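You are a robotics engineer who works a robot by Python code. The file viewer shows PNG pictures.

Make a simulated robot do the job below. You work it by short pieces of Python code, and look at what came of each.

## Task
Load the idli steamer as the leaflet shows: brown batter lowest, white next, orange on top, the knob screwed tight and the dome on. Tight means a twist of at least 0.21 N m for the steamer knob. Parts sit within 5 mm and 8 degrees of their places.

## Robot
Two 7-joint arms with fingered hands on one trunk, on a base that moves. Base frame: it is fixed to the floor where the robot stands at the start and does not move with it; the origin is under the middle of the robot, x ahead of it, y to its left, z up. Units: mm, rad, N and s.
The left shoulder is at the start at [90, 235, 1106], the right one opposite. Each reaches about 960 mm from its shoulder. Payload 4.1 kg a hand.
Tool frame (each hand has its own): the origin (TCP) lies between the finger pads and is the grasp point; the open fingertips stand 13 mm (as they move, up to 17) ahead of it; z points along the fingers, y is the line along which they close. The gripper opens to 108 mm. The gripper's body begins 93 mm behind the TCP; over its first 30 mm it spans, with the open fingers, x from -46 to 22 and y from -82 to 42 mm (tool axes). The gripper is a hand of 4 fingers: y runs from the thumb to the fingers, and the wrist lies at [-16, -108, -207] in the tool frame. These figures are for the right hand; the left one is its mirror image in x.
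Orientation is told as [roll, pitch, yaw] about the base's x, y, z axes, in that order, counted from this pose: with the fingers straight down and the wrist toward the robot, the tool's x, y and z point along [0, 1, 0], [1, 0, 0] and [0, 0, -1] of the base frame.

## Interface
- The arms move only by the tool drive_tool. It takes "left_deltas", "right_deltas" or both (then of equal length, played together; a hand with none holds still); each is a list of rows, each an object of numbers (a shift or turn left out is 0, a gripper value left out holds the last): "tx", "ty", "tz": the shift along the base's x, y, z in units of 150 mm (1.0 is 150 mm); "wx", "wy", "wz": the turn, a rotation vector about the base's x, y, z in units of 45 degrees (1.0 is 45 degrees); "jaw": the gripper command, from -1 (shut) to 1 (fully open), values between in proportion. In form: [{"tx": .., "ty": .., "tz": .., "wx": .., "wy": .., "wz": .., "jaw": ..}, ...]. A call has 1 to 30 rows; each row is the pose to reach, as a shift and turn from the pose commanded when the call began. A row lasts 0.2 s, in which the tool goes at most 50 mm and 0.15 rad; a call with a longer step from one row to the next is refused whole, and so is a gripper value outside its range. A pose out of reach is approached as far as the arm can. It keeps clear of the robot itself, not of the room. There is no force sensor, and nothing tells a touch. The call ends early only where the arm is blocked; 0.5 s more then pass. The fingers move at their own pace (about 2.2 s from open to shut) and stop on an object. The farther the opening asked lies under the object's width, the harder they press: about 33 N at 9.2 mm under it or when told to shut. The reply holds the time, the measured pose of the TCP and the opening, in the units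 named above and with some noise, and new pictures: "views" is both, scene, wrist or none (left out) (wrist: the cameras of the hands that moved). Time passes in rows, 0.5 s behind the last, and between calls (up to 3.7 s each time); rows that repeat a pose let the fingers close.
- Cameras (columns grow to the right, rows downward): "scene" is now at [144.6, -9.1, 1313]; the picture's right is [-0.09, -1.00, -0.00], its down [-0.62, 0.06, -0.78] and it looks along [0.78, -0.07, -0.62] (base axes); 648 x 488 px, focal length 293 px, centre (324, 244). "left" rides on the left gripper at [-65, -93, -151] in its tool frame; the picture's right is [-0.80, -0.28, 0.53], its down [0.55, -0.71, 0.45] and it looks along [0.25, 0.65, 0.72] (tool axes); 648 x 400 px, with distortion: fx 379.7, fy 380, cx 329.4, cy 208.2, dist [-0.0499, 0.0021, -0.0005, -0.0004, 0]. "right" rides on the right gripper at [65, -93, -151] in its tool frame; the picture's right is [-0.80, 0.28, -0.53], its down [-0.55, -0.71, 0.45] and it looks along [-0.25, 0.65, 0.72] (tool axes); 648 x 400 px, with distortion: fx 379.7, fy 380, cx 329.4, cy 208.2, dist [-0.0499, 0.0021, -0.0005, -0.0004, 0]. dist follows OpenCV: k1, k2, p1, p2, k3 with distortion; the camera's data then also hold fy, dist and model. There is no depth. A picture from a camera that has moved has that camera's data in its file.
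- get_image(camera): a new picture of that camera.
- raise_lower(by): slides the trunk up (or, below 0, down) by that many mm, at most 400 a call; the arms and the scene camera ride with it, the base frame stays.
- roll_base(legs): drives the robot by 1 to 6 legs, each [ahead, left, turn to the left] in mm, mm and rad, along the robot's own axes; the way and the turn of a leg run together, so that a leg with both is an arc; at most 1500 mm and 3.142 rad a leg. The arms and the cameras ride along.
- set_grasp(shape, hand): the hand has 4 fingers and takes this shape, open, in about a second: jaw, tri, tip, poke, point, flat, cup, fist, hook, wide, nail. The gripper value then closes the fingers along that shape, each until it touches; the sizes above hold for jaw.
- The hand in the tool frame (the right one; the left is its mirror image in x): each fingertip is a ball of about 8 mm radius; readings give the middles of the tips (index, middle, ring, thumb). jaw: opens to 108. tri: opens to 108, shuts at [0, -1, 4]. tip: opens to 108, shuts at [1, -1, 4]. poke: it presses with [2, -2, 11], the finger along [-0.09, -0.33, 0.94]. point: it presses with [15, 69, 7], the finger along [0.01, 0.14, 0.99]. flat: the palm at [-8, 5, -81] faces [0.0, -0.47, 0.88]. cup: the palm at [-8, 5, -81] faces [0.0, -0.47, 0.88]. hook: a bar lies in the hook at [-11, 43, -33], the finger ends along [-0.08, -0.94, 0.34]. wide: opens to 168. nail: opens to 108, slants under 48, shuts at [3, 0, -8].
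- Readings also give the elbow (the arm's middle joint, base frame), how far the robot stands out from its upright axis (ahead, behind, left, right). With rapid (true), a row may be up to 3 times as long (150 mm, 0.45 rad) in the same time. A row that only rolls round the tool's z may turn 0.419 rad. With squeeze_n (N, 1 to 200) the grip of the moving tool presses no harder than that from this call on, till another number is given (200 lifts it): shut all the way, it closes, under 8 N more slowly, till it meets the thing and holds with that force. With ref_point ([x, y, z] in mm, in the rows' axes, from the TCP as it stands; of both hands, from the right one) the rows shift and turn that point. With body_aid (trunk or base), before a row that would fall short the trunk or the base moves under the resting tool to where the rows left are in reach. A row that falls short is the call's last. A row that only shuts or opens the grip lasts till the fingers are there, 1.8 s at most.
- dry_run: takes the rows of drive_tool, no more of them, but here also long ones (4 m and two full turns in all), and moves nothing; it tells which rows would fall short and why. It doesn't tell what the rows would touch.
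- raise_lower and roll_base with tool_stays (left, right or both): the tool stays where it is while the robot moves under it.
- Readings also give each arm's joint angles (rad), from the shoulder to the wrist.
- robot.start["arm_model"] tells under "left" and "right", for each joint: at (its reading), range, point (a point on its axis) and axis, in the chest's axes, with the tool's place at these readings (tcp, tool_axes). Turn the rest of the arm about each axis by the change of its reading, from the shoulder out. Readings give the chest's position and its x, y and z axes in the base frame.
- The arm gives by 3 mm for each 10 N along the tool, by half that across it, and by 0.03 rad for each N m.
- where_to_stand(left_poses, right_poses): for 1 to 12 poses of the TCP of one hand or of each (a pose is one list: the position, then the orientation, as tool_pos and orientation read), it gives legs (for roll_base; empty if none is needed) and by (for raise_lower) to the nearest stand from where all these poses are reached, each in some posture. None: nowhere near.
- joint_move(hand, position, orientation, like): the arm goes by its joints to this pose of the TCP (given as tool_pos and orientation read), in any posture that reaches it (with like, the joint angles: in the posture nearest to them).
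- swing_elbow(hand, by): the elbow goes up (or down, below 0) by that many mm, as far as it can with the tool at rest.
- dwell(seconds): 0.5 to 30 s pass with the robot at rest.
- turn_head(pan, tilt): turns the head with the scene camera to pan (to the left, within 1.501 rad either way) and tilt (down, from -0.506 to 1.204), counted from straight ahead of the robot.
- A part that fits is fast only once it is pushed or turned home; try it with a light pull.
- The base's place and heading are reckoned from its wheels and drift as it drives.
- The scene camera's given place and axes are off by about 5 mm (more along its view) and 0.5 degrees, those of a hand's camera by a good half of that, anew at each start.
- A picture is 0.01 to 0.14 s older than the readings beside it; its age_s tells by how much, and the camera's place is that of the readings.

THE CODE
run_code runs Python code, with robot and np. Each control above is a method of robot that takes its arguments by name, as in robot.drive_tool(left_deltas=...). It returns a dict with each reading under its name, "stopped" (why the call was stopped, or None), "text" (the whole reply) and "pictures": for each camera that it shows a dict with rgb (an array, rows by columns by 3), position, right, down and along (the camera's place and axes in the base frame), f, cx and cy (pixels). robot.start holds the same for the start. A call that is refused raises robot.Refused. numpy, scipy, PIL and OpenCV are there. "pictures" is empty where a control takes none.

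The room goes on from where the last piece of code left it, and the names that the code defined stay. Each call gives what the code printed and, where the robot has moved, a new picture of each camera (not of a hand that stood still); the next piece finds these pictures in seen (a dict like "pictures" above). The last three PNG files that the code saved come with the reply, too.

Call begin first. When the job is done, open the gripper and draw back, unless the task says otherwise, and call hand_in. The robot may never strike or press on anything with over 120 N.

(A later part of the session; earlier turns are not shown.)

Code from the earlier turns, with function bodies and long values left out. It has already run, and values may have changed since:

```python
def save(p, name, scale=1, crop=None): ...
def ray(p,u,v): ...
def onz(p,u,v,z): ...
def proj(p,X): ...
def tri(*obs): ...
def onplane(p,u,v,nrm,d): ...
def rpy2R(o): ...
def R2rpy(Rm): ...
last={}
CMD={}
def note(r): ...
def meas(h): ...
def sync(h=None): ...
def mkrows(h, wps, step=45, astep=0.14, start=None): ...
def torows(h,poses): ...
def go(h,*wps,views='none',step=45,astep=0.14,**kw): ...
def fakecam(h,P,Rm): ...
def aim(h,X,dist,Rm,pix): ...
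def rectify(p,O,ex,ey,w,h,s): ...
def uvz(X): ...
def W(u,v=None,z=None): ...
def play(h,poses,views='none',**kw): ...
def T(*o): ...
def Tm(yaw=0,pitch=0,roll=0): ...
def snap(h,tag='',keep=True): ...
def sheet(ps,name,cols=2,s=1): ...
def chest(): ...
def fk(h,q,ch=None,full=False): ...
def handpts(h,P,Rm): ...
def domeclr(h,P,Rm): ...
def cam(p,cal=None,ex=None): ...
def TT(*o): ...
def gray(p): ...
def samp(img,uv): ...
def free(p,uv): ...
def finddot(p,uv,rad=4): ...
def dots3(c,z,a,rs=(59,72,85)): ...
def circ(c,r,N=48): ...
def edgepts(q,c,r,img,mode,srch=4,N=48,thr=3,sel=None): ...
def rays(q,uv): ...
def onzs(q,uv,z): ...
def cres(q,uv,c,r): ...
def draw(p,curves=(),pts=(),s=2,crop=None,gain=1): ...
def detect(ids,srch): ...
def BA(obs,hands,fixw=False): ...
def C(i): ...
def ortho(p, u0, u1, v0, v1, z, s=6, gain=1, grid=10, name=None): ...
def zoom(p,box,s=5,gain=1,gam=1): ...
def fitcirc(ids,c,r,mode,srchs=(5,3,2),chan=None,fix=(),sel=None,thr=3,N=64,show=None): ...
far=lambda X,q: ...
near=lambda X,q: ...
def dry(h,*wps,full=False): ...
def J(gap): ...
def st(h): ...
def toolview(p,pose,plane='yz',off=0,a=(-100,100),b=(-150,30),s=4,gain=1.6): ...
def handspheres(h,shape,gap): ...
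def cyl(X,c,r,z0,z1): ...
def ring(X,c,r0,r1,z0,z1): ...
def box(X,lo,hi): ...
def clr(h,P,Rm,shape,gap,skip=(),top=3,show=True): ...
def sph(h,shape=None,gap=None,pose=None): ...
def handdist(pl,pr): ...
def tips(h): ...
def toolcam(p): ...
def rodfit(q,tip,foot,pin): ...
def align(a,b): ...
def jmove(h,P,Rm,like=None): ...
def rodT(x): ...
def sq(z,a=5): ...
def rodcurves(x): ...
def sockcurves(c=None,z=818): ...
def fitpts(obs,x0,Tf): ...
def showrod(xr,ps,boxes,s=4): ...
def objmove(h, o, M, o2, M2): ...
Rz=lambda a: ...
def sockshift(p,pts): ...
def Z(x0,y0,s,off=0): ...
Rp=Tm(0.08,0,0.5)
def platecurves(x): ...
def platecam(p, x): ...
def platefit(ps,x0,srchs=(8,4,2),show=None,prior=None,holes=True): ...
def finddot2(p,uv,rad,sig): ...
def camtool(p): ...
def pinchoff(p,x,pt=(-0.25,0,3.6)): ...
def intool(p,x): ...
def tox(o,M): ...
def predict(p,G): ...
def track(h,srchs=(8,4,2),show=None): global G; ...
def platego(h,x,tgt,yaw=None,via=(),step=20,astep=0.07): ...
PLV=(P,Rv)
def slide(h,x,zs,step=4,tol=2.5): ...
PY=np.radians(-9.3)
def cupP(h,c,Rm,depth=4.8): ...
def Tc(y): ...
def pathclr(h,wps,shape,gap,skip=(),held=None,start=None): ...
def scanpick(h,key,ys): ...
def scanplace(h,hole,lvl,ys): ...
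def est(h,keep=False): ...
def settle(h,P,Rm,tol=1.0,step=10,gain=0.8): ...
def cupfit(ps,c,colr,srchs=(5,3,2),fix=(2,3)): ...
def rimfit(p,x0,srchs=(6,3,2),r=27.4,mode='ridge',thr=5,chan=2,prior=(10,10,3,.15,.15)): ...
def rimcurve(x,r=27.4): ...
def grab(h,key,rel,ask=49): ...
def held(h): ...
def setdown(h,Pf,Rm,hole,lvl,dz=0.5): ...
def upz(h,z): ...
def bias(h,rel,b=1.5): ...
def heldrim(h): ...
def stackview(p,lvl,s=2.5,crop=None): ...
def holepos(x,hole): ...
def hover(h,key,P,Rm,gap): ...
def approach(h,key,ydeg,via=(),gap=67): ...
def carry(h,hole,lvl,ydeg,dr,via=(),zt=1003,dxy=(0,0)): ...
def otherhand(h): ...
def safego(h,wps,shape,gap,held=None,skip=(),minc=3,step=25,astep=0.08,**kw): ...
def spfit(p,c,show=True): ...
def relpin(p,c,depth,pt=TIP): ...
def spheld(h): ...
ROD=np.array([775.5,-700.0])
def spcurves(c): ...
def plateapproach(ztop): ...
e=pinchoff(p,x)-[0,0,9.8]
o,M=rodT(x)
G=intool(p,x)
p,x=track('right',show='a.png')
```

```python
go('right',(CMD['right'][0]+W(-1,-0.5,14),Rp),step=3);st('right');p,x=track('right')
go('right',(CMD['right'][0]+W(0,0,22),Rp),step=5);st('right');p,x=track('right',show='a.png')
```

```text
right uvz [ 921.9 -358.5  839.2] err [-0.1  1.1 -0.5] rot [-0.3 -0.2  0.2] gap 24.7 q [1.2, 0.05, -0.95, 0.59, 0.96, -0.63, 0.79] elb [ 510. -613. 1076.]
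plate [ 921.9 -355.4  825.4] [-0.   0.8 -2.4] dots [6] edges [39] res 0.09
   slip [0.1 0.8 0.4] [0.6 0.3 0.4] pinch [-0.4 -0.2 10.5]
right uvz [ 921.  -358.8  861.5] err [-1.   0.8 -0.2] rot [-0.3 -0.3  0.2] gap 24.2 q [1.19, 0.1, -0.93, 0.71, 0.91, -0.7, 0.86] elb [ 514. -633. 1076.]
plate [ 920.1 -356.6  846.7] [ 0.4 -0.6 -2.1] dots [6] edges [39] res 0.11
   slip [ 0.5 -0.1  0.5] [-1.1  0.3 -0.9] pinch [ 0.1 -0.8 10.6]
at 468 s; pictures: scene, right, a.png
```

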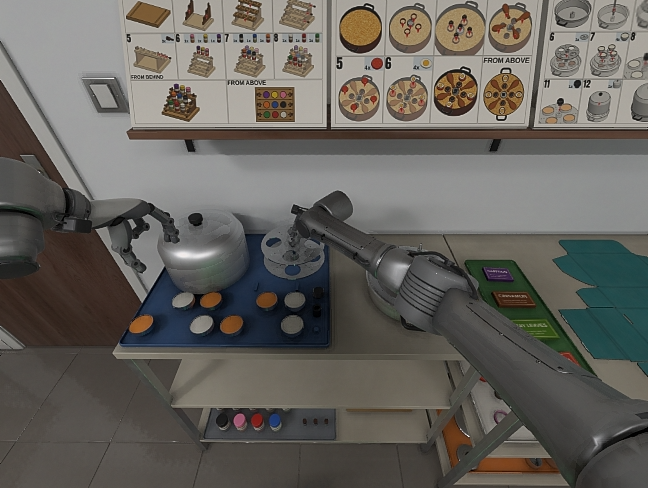

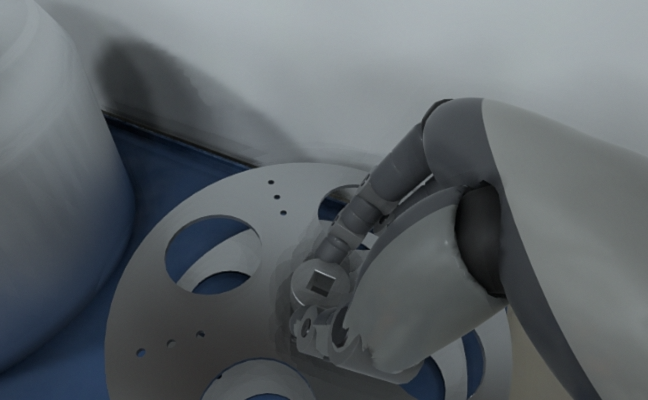

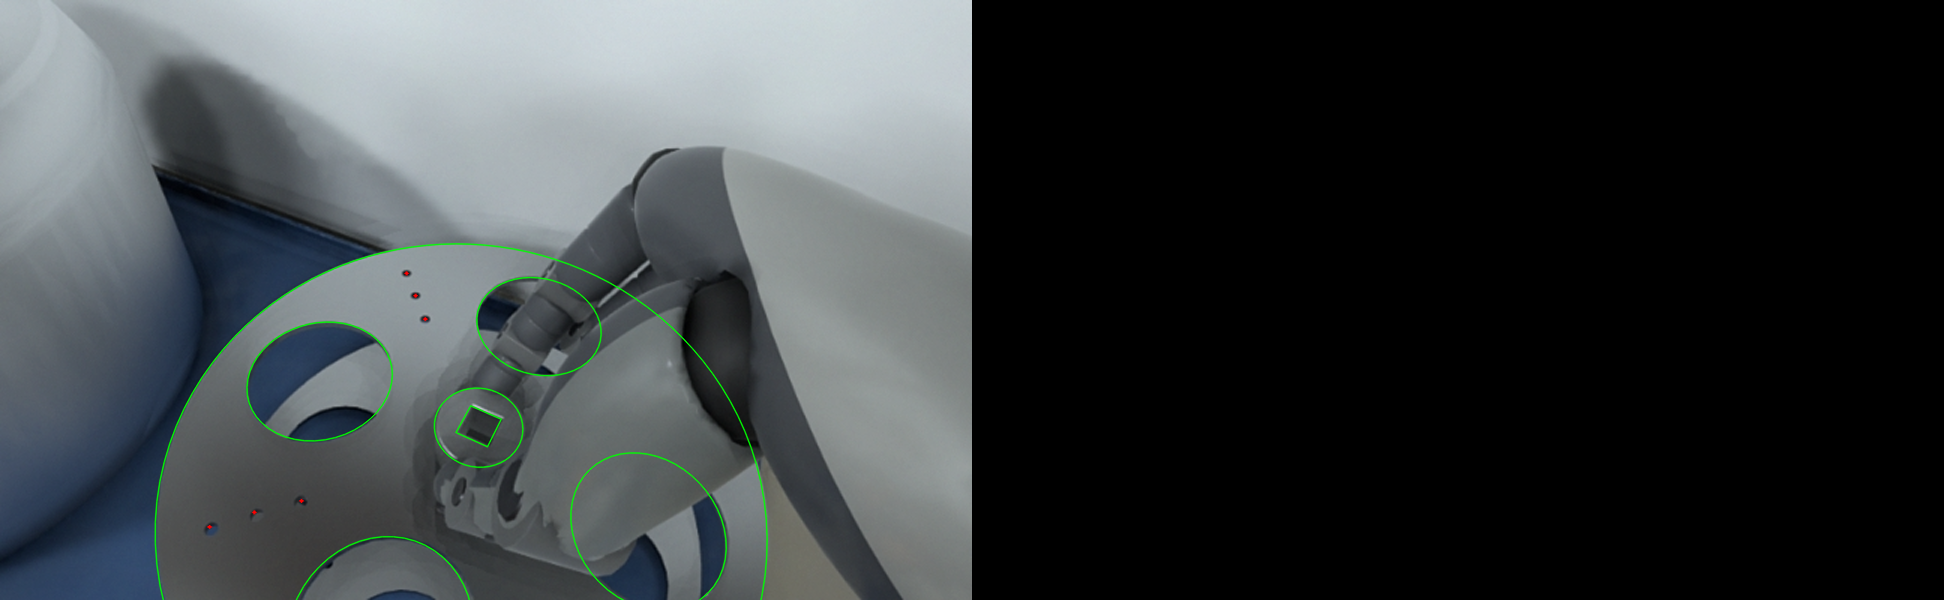

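```python
platego('right',x,[775,-560,990],via=[[915,-362,885],[830,-460,930]]);st('right');p,x=track('right',show='a.png')
```

```text
right uvz [ 776.3 -560.9 1004.8] err [-0.3  2.2 -0.2] rot [-0.3  0.   0.2] gap 23.4 q [0.89, 0.78, -0.74, 1.92, 0.81, -1.22, 1.31] elb [ 443. -905. 1069.]
plate [ 775.4 -558.1  991.7] [-0.1  1.5 -8.2] dots [6] edges [31] res 0.09
   slip [-0.4  0.1 -0.6] [ 1.5 -0.3  0.3] pinch [-0.4 -0.3 10.3]
at 473 s; pictures: scene, right, a.png
```

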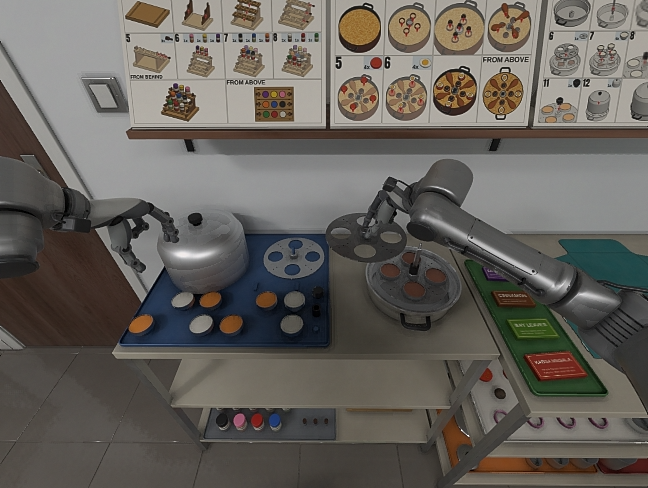

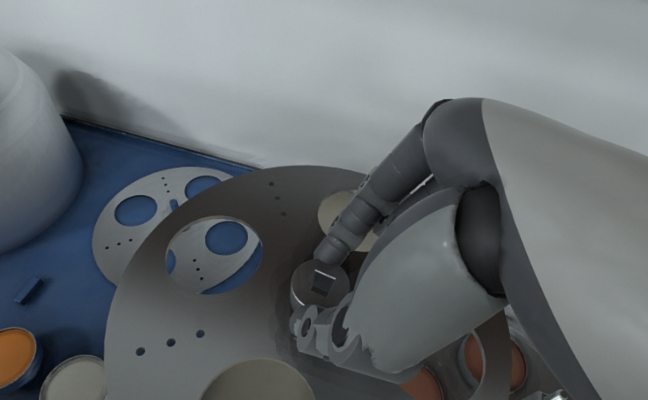

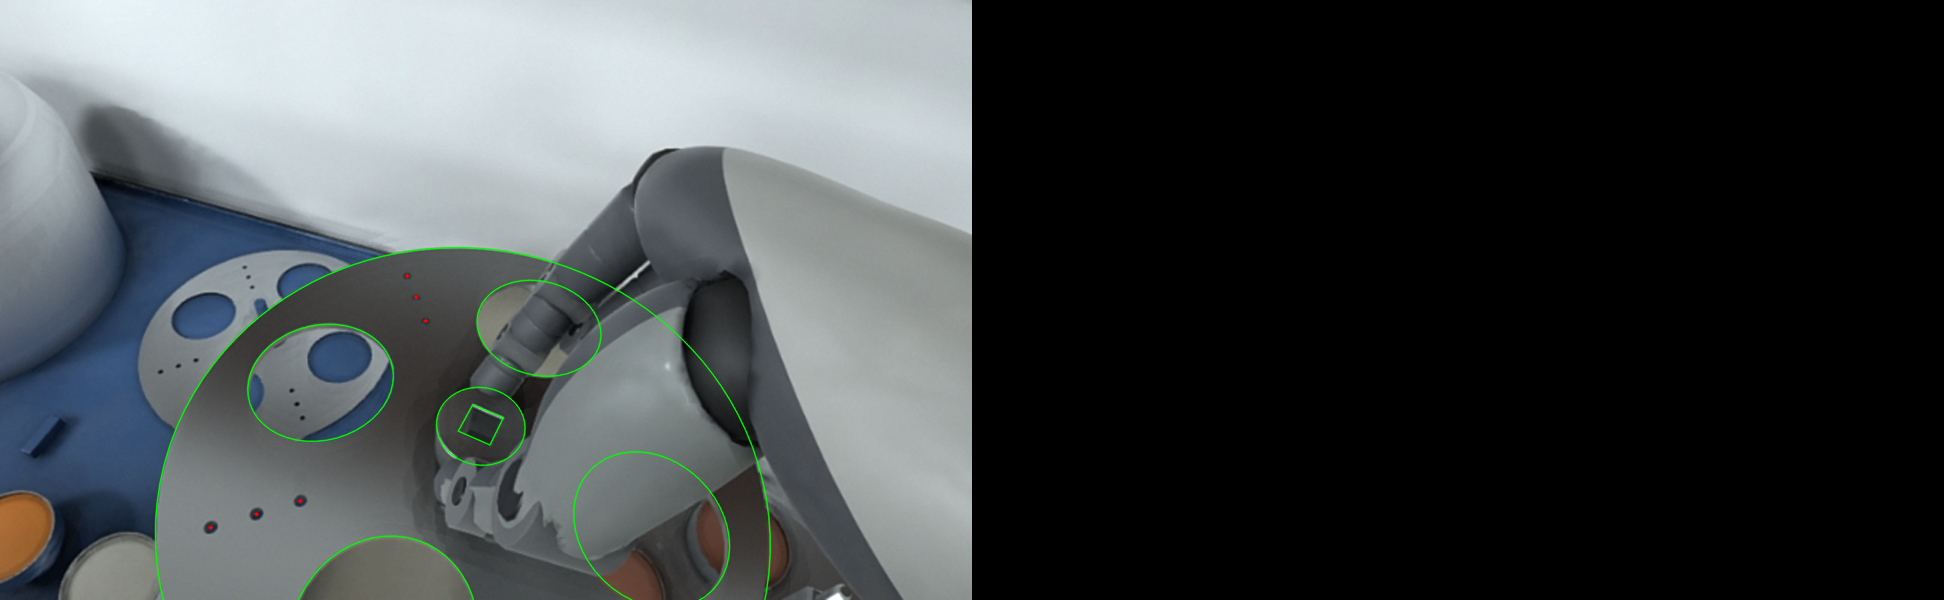

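```python
platego('right',x,[*ROD,982],via=[[*ROD,990]]);st('right');p,x=track('right')
safego('left',[(W(680,-400,1080),Tm(-0.5,-0.2)),PLV],'tri',68);st('left')
pl=snap('left','side')
p,x=track('right')
im=draw(pl,platecurves(x)+rodcurves([*ROD,789,0,0,PY]),[],2.5);im.save('a.png') if hasattr(im,'save') else sheet([im],'a.png',1)
```

```text
right uvz [ 776.8 -703.9  995.2] err [ 0.4  1.1 -0.1] rot [0.  0.1 0.5] gap 20.9 q [0.73, 1.02, -0.6, 1.9, 1.02, -1.03, 1.06] elb [ 370. -983. 1084.]
plate [ 775.6 -701.9  980.8] [-0.1 -0.1 -9.2] dots [6] edges [39] res 0.13
   slip [-0.1 -0.3  0.1] [-0.7 -0.3  0.7] pinch [-0.1 -0.3 10.4]
path clr [('shelf', 80.1), ('hand', 126.4), ('rod', 140.4)]
every row is in reach
left uvz [ 791.4 -523.2 1003.5] err [ 2.3  1.6 -3.2] rot [ 0.2 -0.  -0. ] gap 68.0 q [1.48, 0.76, -1.71, 1.6, 0.51, -0.04, 1.22] elb [ 523.  -79. 1237.]
plate [ 776.3 -703.7  980.1] [-0.1 -0.2 -9.2] dots [6] edges [37] res 0.12
   slip [-0.  -0.2  0.1] [-0.  -0.1  0.1] pinch [ 0.2 -0.4 10.5]
at 481 s; pictures: scene, right, left, a.png
```

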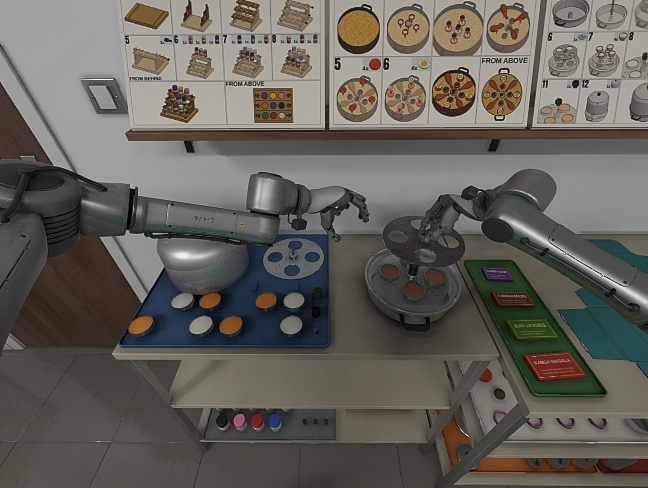

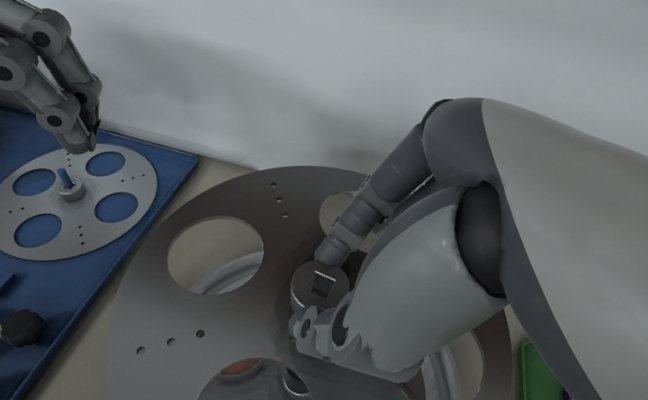

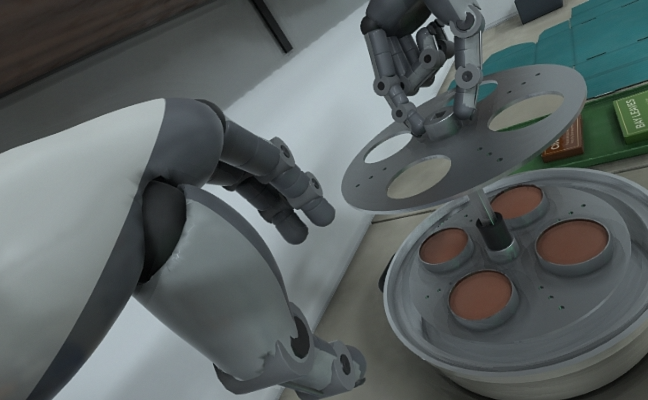

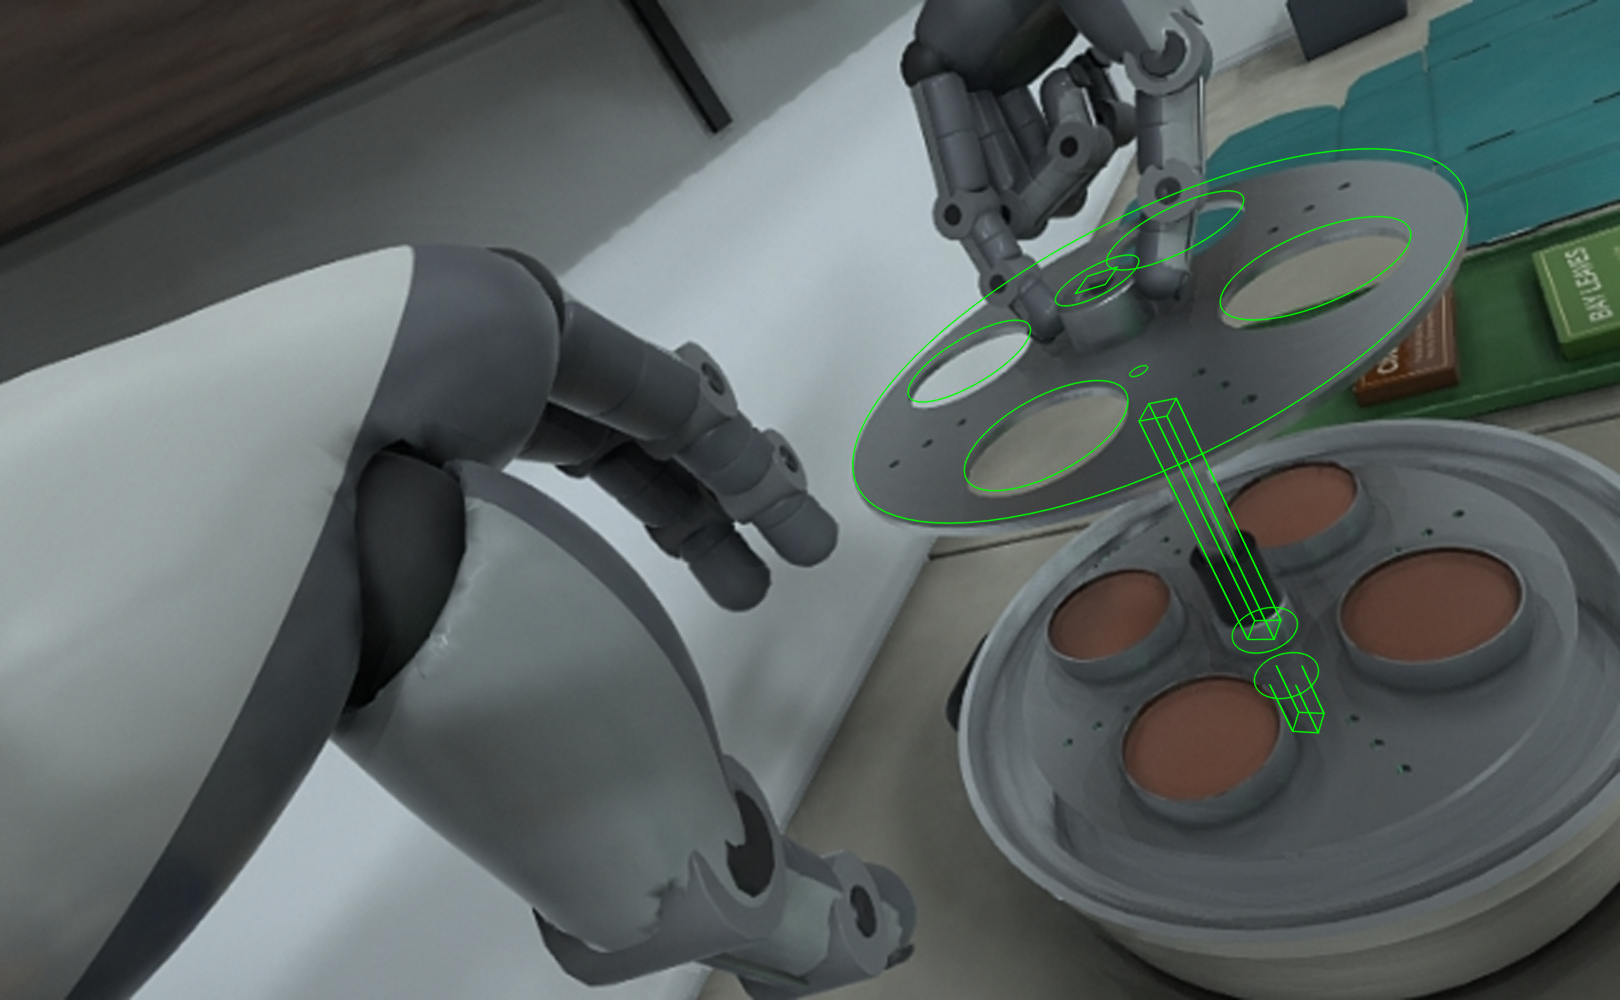

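```python
def avgplate(h,n=4):
    xs=[];
    for i in range(n):
        p=snap(h,'plate',keep=False);xs.append(platefit([p],predict(p,G),(4,2)))
    return p,np.mean(xs,0)
p,x=avgplate('right');print(x,last['right_finger_gap'])
Pc,Rc=CMD['right'];d=np.array([*(ROD-x[:2])*0.85,0])
go('right',(Pc+W(d)+[0,0,970-x[2]],Rc),step=5);st('right')
p,x=avgplate('right');print(x)
```

```text
plate [ 776.2 -703.7  980.2] [-0.1 -0.2 -9.2] dots [6] edges [37] res 0.15
plate [ 776.4 -703.5  979.6] [ 0.  -0.4 -9.3] dots [6] edges [37] res 0.13
plate [ 776.2 -703.7  980.2] [-0.1 -0.2 -9.2] dots [6] edges [39] res 0.09
plate [ 776.3 -703.6  979.9] [-0.1 -0.3 -9.3] dots [6] edges [37] res 0.15
[ 776.3 -703.6  980.    -0.    -0.    -0.2] 22.2
right uvz [ 776.8 -701.6  984.4] err [ 1.1  0.5 -0.9] rot [0.1 0.1 0.5] gap 22.3 q [0.71, 1.0, -0.61, 1.9, 1.0, -1.02, 1.06] elb [ 372. -982. 1079.]
plate [ 776.5 -698.3  970.8] [-0.4  0.4 -9.8] dots [6] edges [36] res 0.12
plate [ 776.4 -698.4  971.2] [-0.5  0.6 -9.7] dots [6] edges [35] res 0.12
plate [ 776.4 -698.4  971.2] [-0.5  0.5 -9.7] dots [6] edges [36] res 0.13
plate [ 776.5 -698.3  970.9] [-0.5  0.4 -9.8] dots [6] edges [36] res 0.12
[ 776.5 -698.3  971.    -0.     0.    -0.2]
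at 483 s; pictures: scene, right
```

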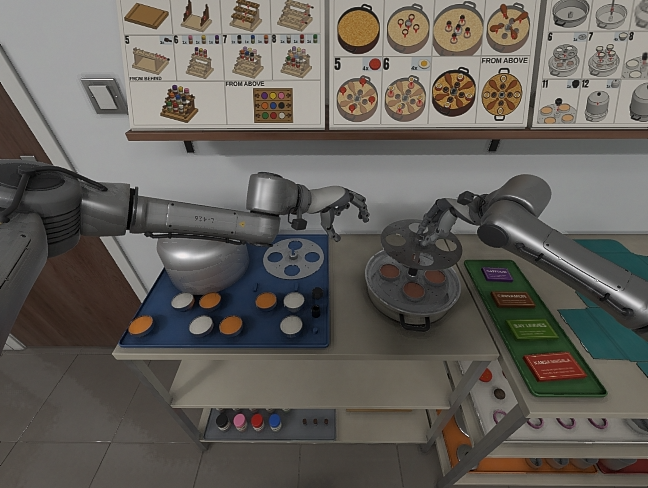

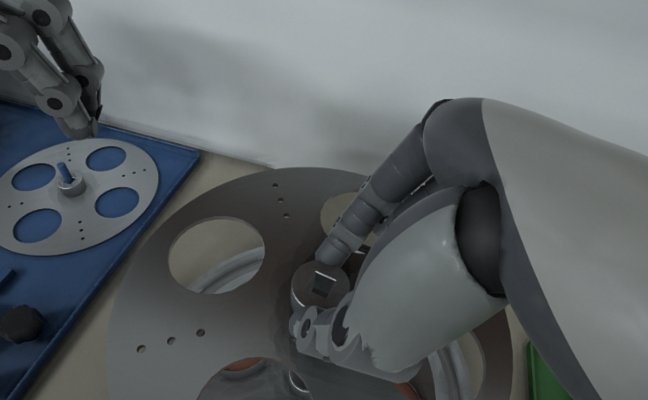

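```python
Pc,Rc=CMD['right']
go('right',(Pc+W(-0.3,-0.7,-8),Rc),step=2.5);p,x=track('right',(4,2));st('right')
go('right',(CMD['right'][0]+W(0,0,-8),Rc),step=2.5);p,x=track('right',(4,2));st('right')
def save(im,n='a.png'):
    from PIL import Image
    (im if hasattr(im,'save') else Image.fromarray(im)).save(n)
save(zoom(p,(280,245,370,325),10,1.6))
```

```text
plate [ 775.5 -699.6  965.2] [-0.8  1.  -9.6] dots [6] edges [37] res 0.17
   slip [ 0.4  0.3 -1.4] [ 0.9 -0.9  0.9] pinch [-0.3 -0.2  9.1]
right uvz [ 776.1 -701.3  977.8] err [0.7 1.4 0.5] rot [0.1 0.1 0.5] gap 22.3 q [0.7, 1.0, -0.61, 1.9, 0.99, -1.01, 1.06] elb [ 367. -983. 1073.]
plate [ 774.4 -698.8  955.4] [-0.5  0.6 -9.6] dots [6] edges [37] res 0.14
   slip [-0.5 -0.4  0.3] [-0.3  0.4 -0.2] pinch [0.1 0.1 9.7]
right uvz [ 776.3 -700.7  968. ] err [ 0.9  2.  -1.3] rot [0.1 0.1 0.5] gap 22.3 q [0.69, 0.99, -0.62, 1.89, 0.97, -1.0, 1.06] elb [ 368. -981. 1073.]
at 485 s; pictures: scene, right, a.png
```

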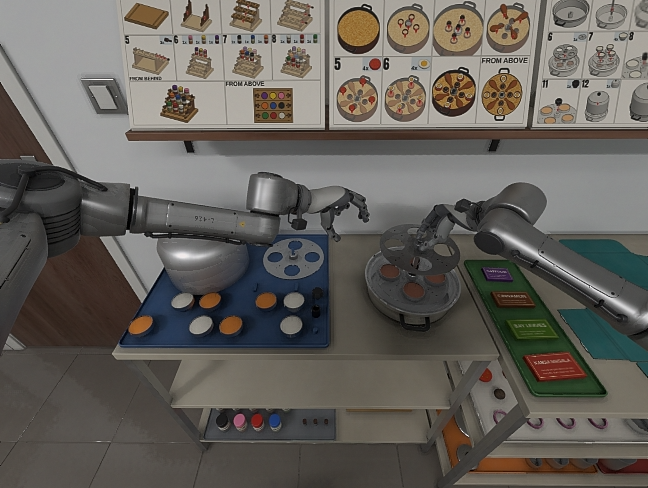

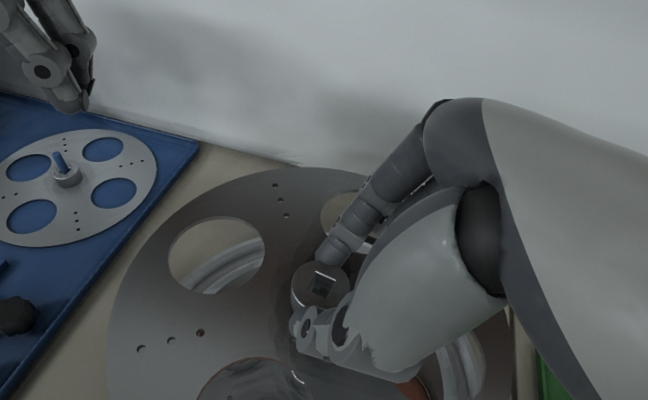

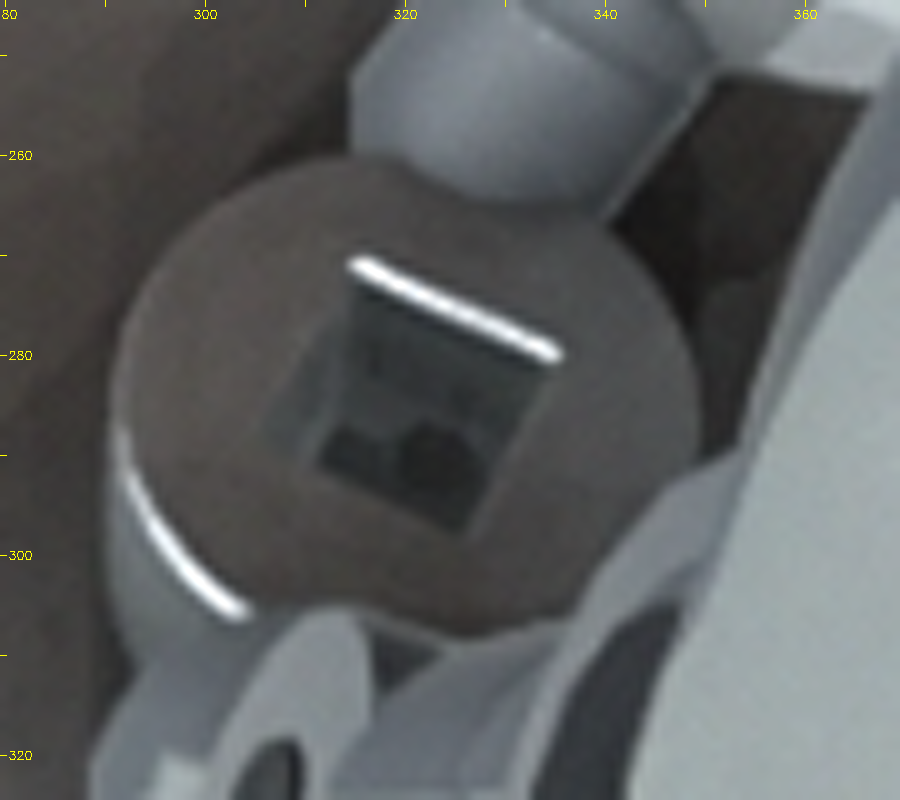

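```python
q=platecam(p,x)
for z in (7,8,9,10): print(z,onzs(q,np.array([[323.3,290.5]]),z))
print(onzs(q,np.array([[314.5,270.5],[336,280],[326,298],[305,289.5]]),15))
```

```text
7 [[ 1.3 -1.5  7. ]]
8 [[ 0.8 -1.6  8. ]]
9 [[ 0.2 -1.8  9. ]]
10 [[-0.4 -2.  10. ]]
[[ 4.8  5.6 15. ]
 [ 4.8 -5.8 15. ]
 [-6.1 -5.6 15. ]
 [-6.6  4.9 15. ]]
at 485 s; pictures: none, as the robot has not moved
```

```python
Pc,Rc=CMD['right']
go('right',(Pc+W(0.5,-1.4,-1.5),Rc),step=1.5);p,x=track('right',(4,2));st('right');i1=zoom(p,(280,245,370,325),8,1.6)
go('right',(CMD['right'][0]+W(0,0,-9),Rc),step=1.5);p,x=track('right',(4,2));st('right');i2=zoom(p,(280,245,370,325),8,1.6)
sheet([i1,i2],'a.png')
```

```text
plate [ 775.  -701.1  953.6] [-0.9  0.5 -9.9] dots [6] edges [38] res 0.16
   slip [0.3 0.2 0.6] [-0.3 -0.3  0.2] pinch [-0.  -0.6 10.1]
right uvz [ 775.6 -702.9  967.4] err [-0.3  1.2 -0.4] rot [0.1 0.1 0.5] gap 22.3 q [0.69, 0.99, -0.62, 1.89, 0.97, -1.0, 1.05] elb [ 365. -981. 1071.]
plate [ 775.1 -701.3  943.7] [-0.4  0.4 -9.9] dots [6] edges [37] res 0.13
   slip [-0.2  0.1  0.3] [-0.1  0.4 -0.2] pinch [-0.1 -0.4 10.4]
right uvz [ 775.3 -703.8  958.8] err [-0.6  0.3 -0. ] rot [0.1 0.1 0.5] gap 22.2 q [0.68, 0.98, -0.62, 1.88, 0.96, -0.99, 1.05] elb [ 368. -980. 1068.]
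at 488 s; pictures: scene, right, a.png
```

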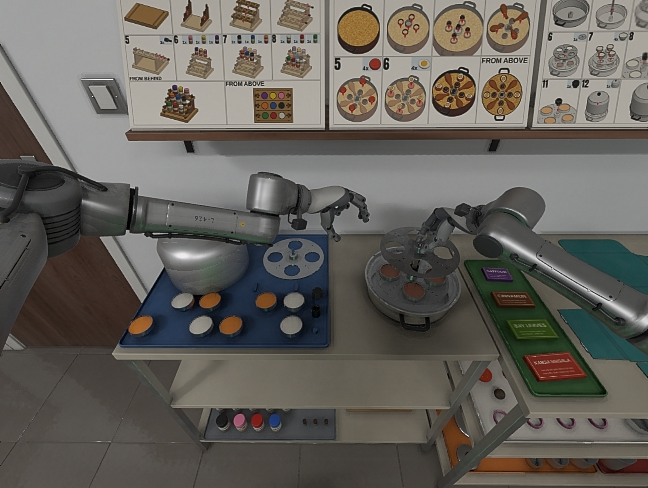

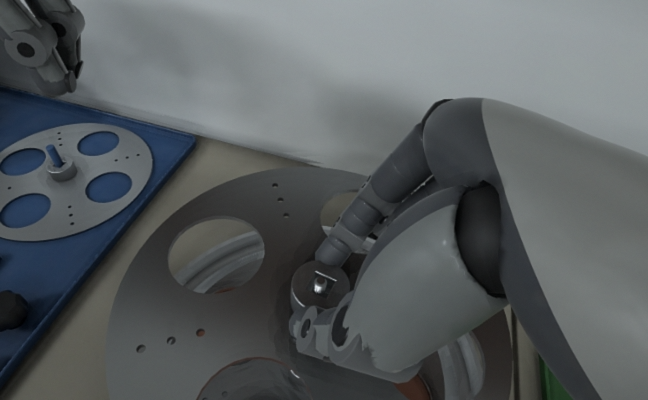

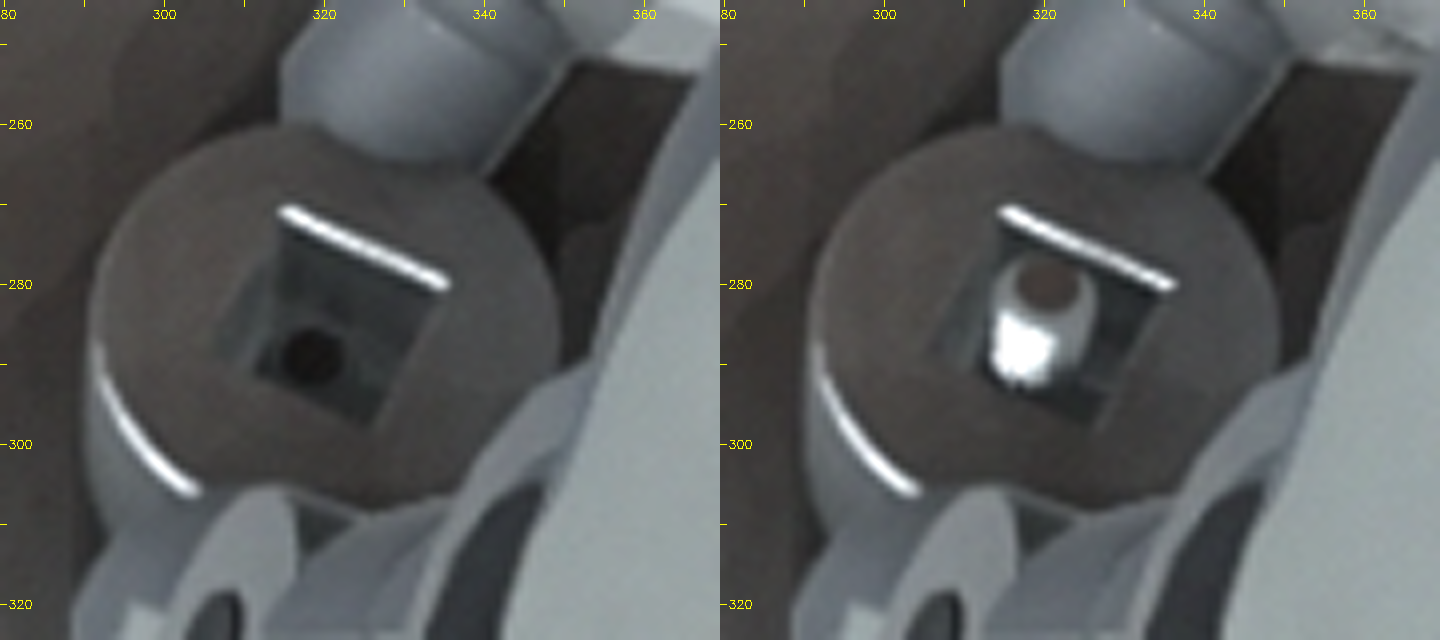

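```python
p,x=slide('right',x,[935,915,895]);st('right')
pl=snap('left','side')
sheet([draw(p,platecurves(x),[],1.5),zoom(pl,(330,50,648,400),2.5,1.5)],'a.png')
```

```text
plate [ 775.1 -701.4  935.5] [-0.5  0.3 -9.7] dots [6] edges [35] res 0.16
   slip [-0.  -0.6 -0.1] [ 0.   0.1 -0.1] pinch [ 0.4 -0.3 10.3]
   err [ 1.   0.4 -0.7]
plate [ 774.3 -701.7  917.6] [-0.6  0.8 -9.3] dots [6] edges [31] res 0.13
   slip [ 0.2  0.2 -1.7] [ 0.5 -0.2 -0.2] pinch [0.1 0.3 8.7]
   err [-0.6  0.4 -0.3]
plate [ 776.3 -701.   892.6] [ 0.   0.5 -9.1] dots [6] edges [35] res 0.13
   slip [-0.5  0.1  2.6] [-0.1  0.6 -0.4] pinch [ 0.2 -0.4 11.2]
   err [-0.8  1.  -1.5]
right uvz [ 775.1 -703.1  905.5] err [-0.8  1.  -1.5] rot [ 0.2 -0.1  0.5] gap 23.2 q [0.61, 0.93, -0.65, 1.82, 0.9, -0.92, 1.02] elb [ 357. -969. 1041.]
at 492 s; pictures: scene, right, a.png
```

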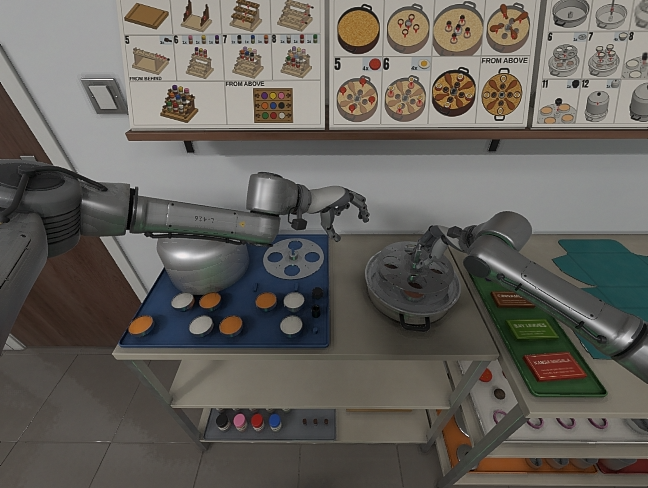

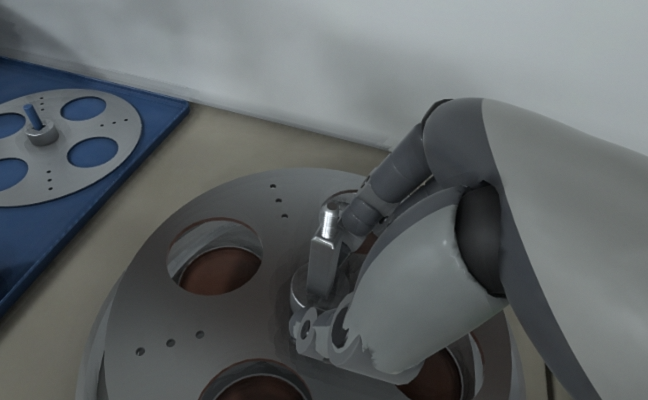

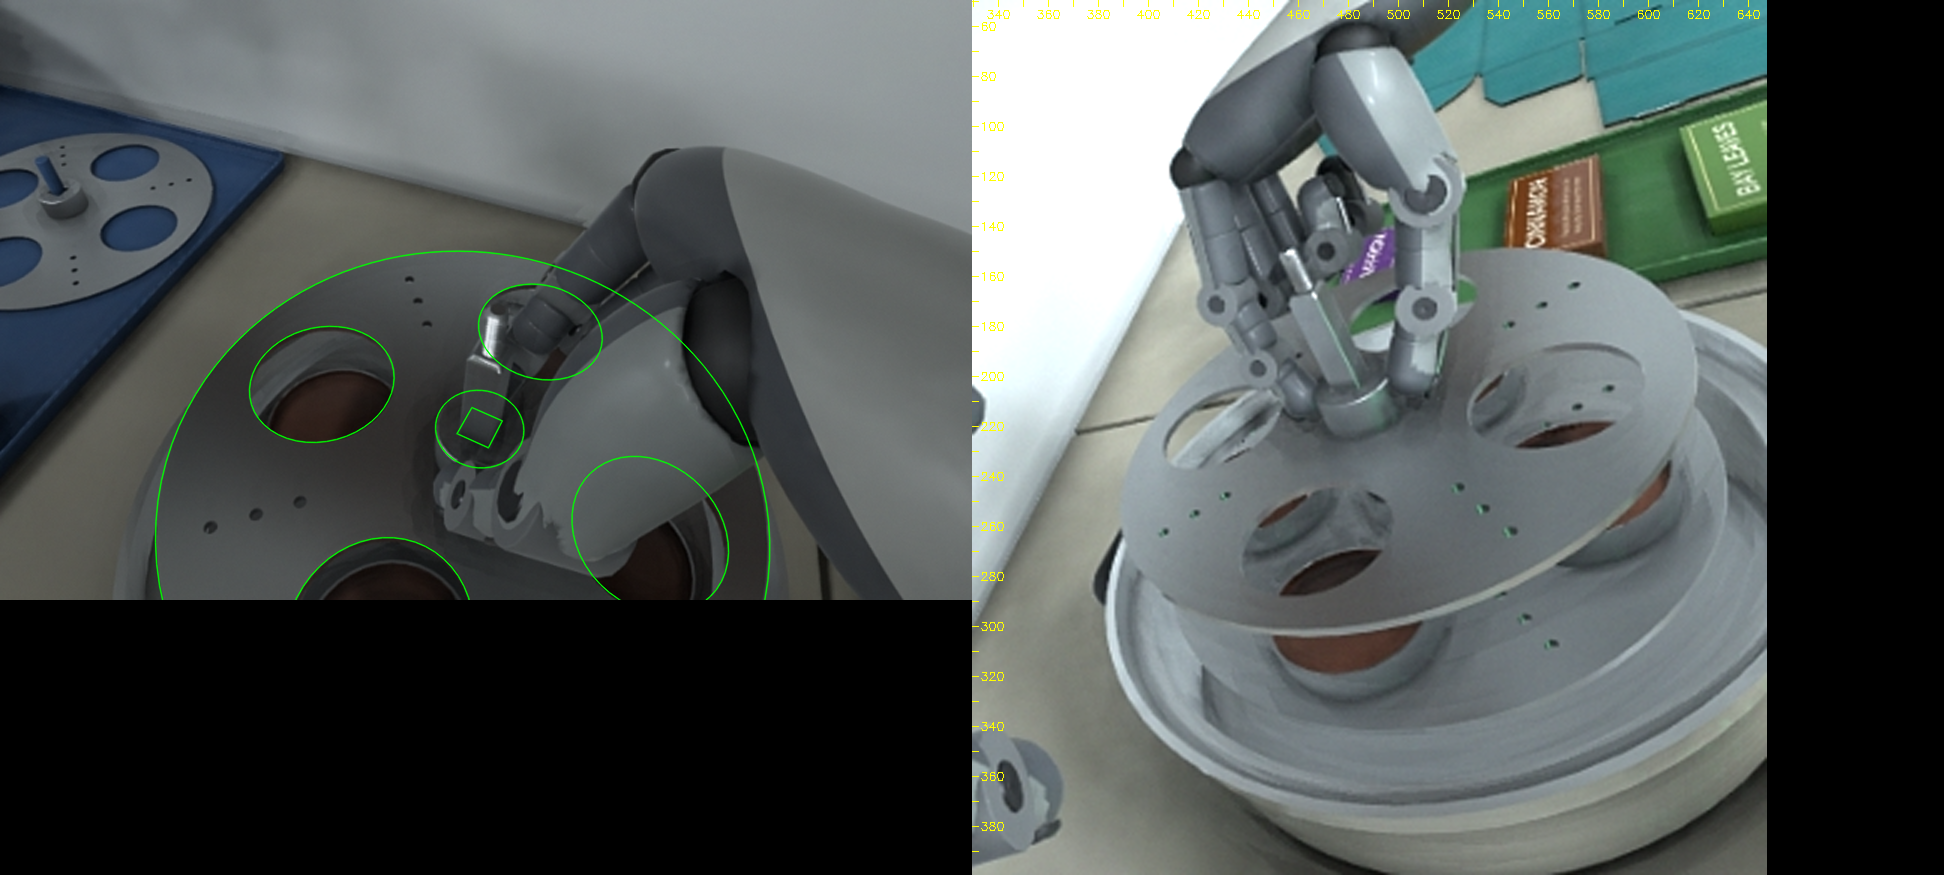

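```python
Pc,Rc=CMD['right']
go('right',(Pc+[0,0,-6.5],Rc),step=1.5);p,x=track('right',(4,2));st('right')
go('right',(None,None,J(44)));p=snap('right','plate');x=platefit([p],x,(4,2))
Pc,Rc=CMD['right']
go('right',(Pc+W(0,-12,25),Rc),step=6);go('right',(Pc+W(0,-50,70),Rc),step=12)
p=snap('right','plate');pl=snap('left','side');x=platefit([p],x,(6,4,2),show='a.png');x2=platefit([pl],x,(6,4,2),show='b.png')
```

```text
plate [ 774.7 -699.9  889.2] [-0.6 -0.1 -8.8] dots [6] edges [34] res 0.09
   slip [ 0.4  0.5 -0.7] [-0.3 -0.7 -0.4] pinch [-0.2 -0.5 10.4]
right uvz [ 774.7 -703.9  902.2] err [-1.2  0.2  1.7] rot [ 0.2 -0.2  0.5] gap 23.0 q [0.61, 0.93, -0.65, 1.82, 0.89, -0.91, 1.01] elb [ 354. -973. 1035.]
plate [ 773.8 -700.7  888.6] [-0.  -1.3 -8.3] dots [6] edges [37] res 0.04
plate [ 775.6 -701.3  888.1] [-0.3  0.1 -7.9] dots [6] edges [53] res 0.09
plate [ 776.1 -700.6  886.1] [ 0.   0.  -7.8] dots [12] edges [94] res 0.08
at 498 s; pictures: scene, right, a.png, b.png
```

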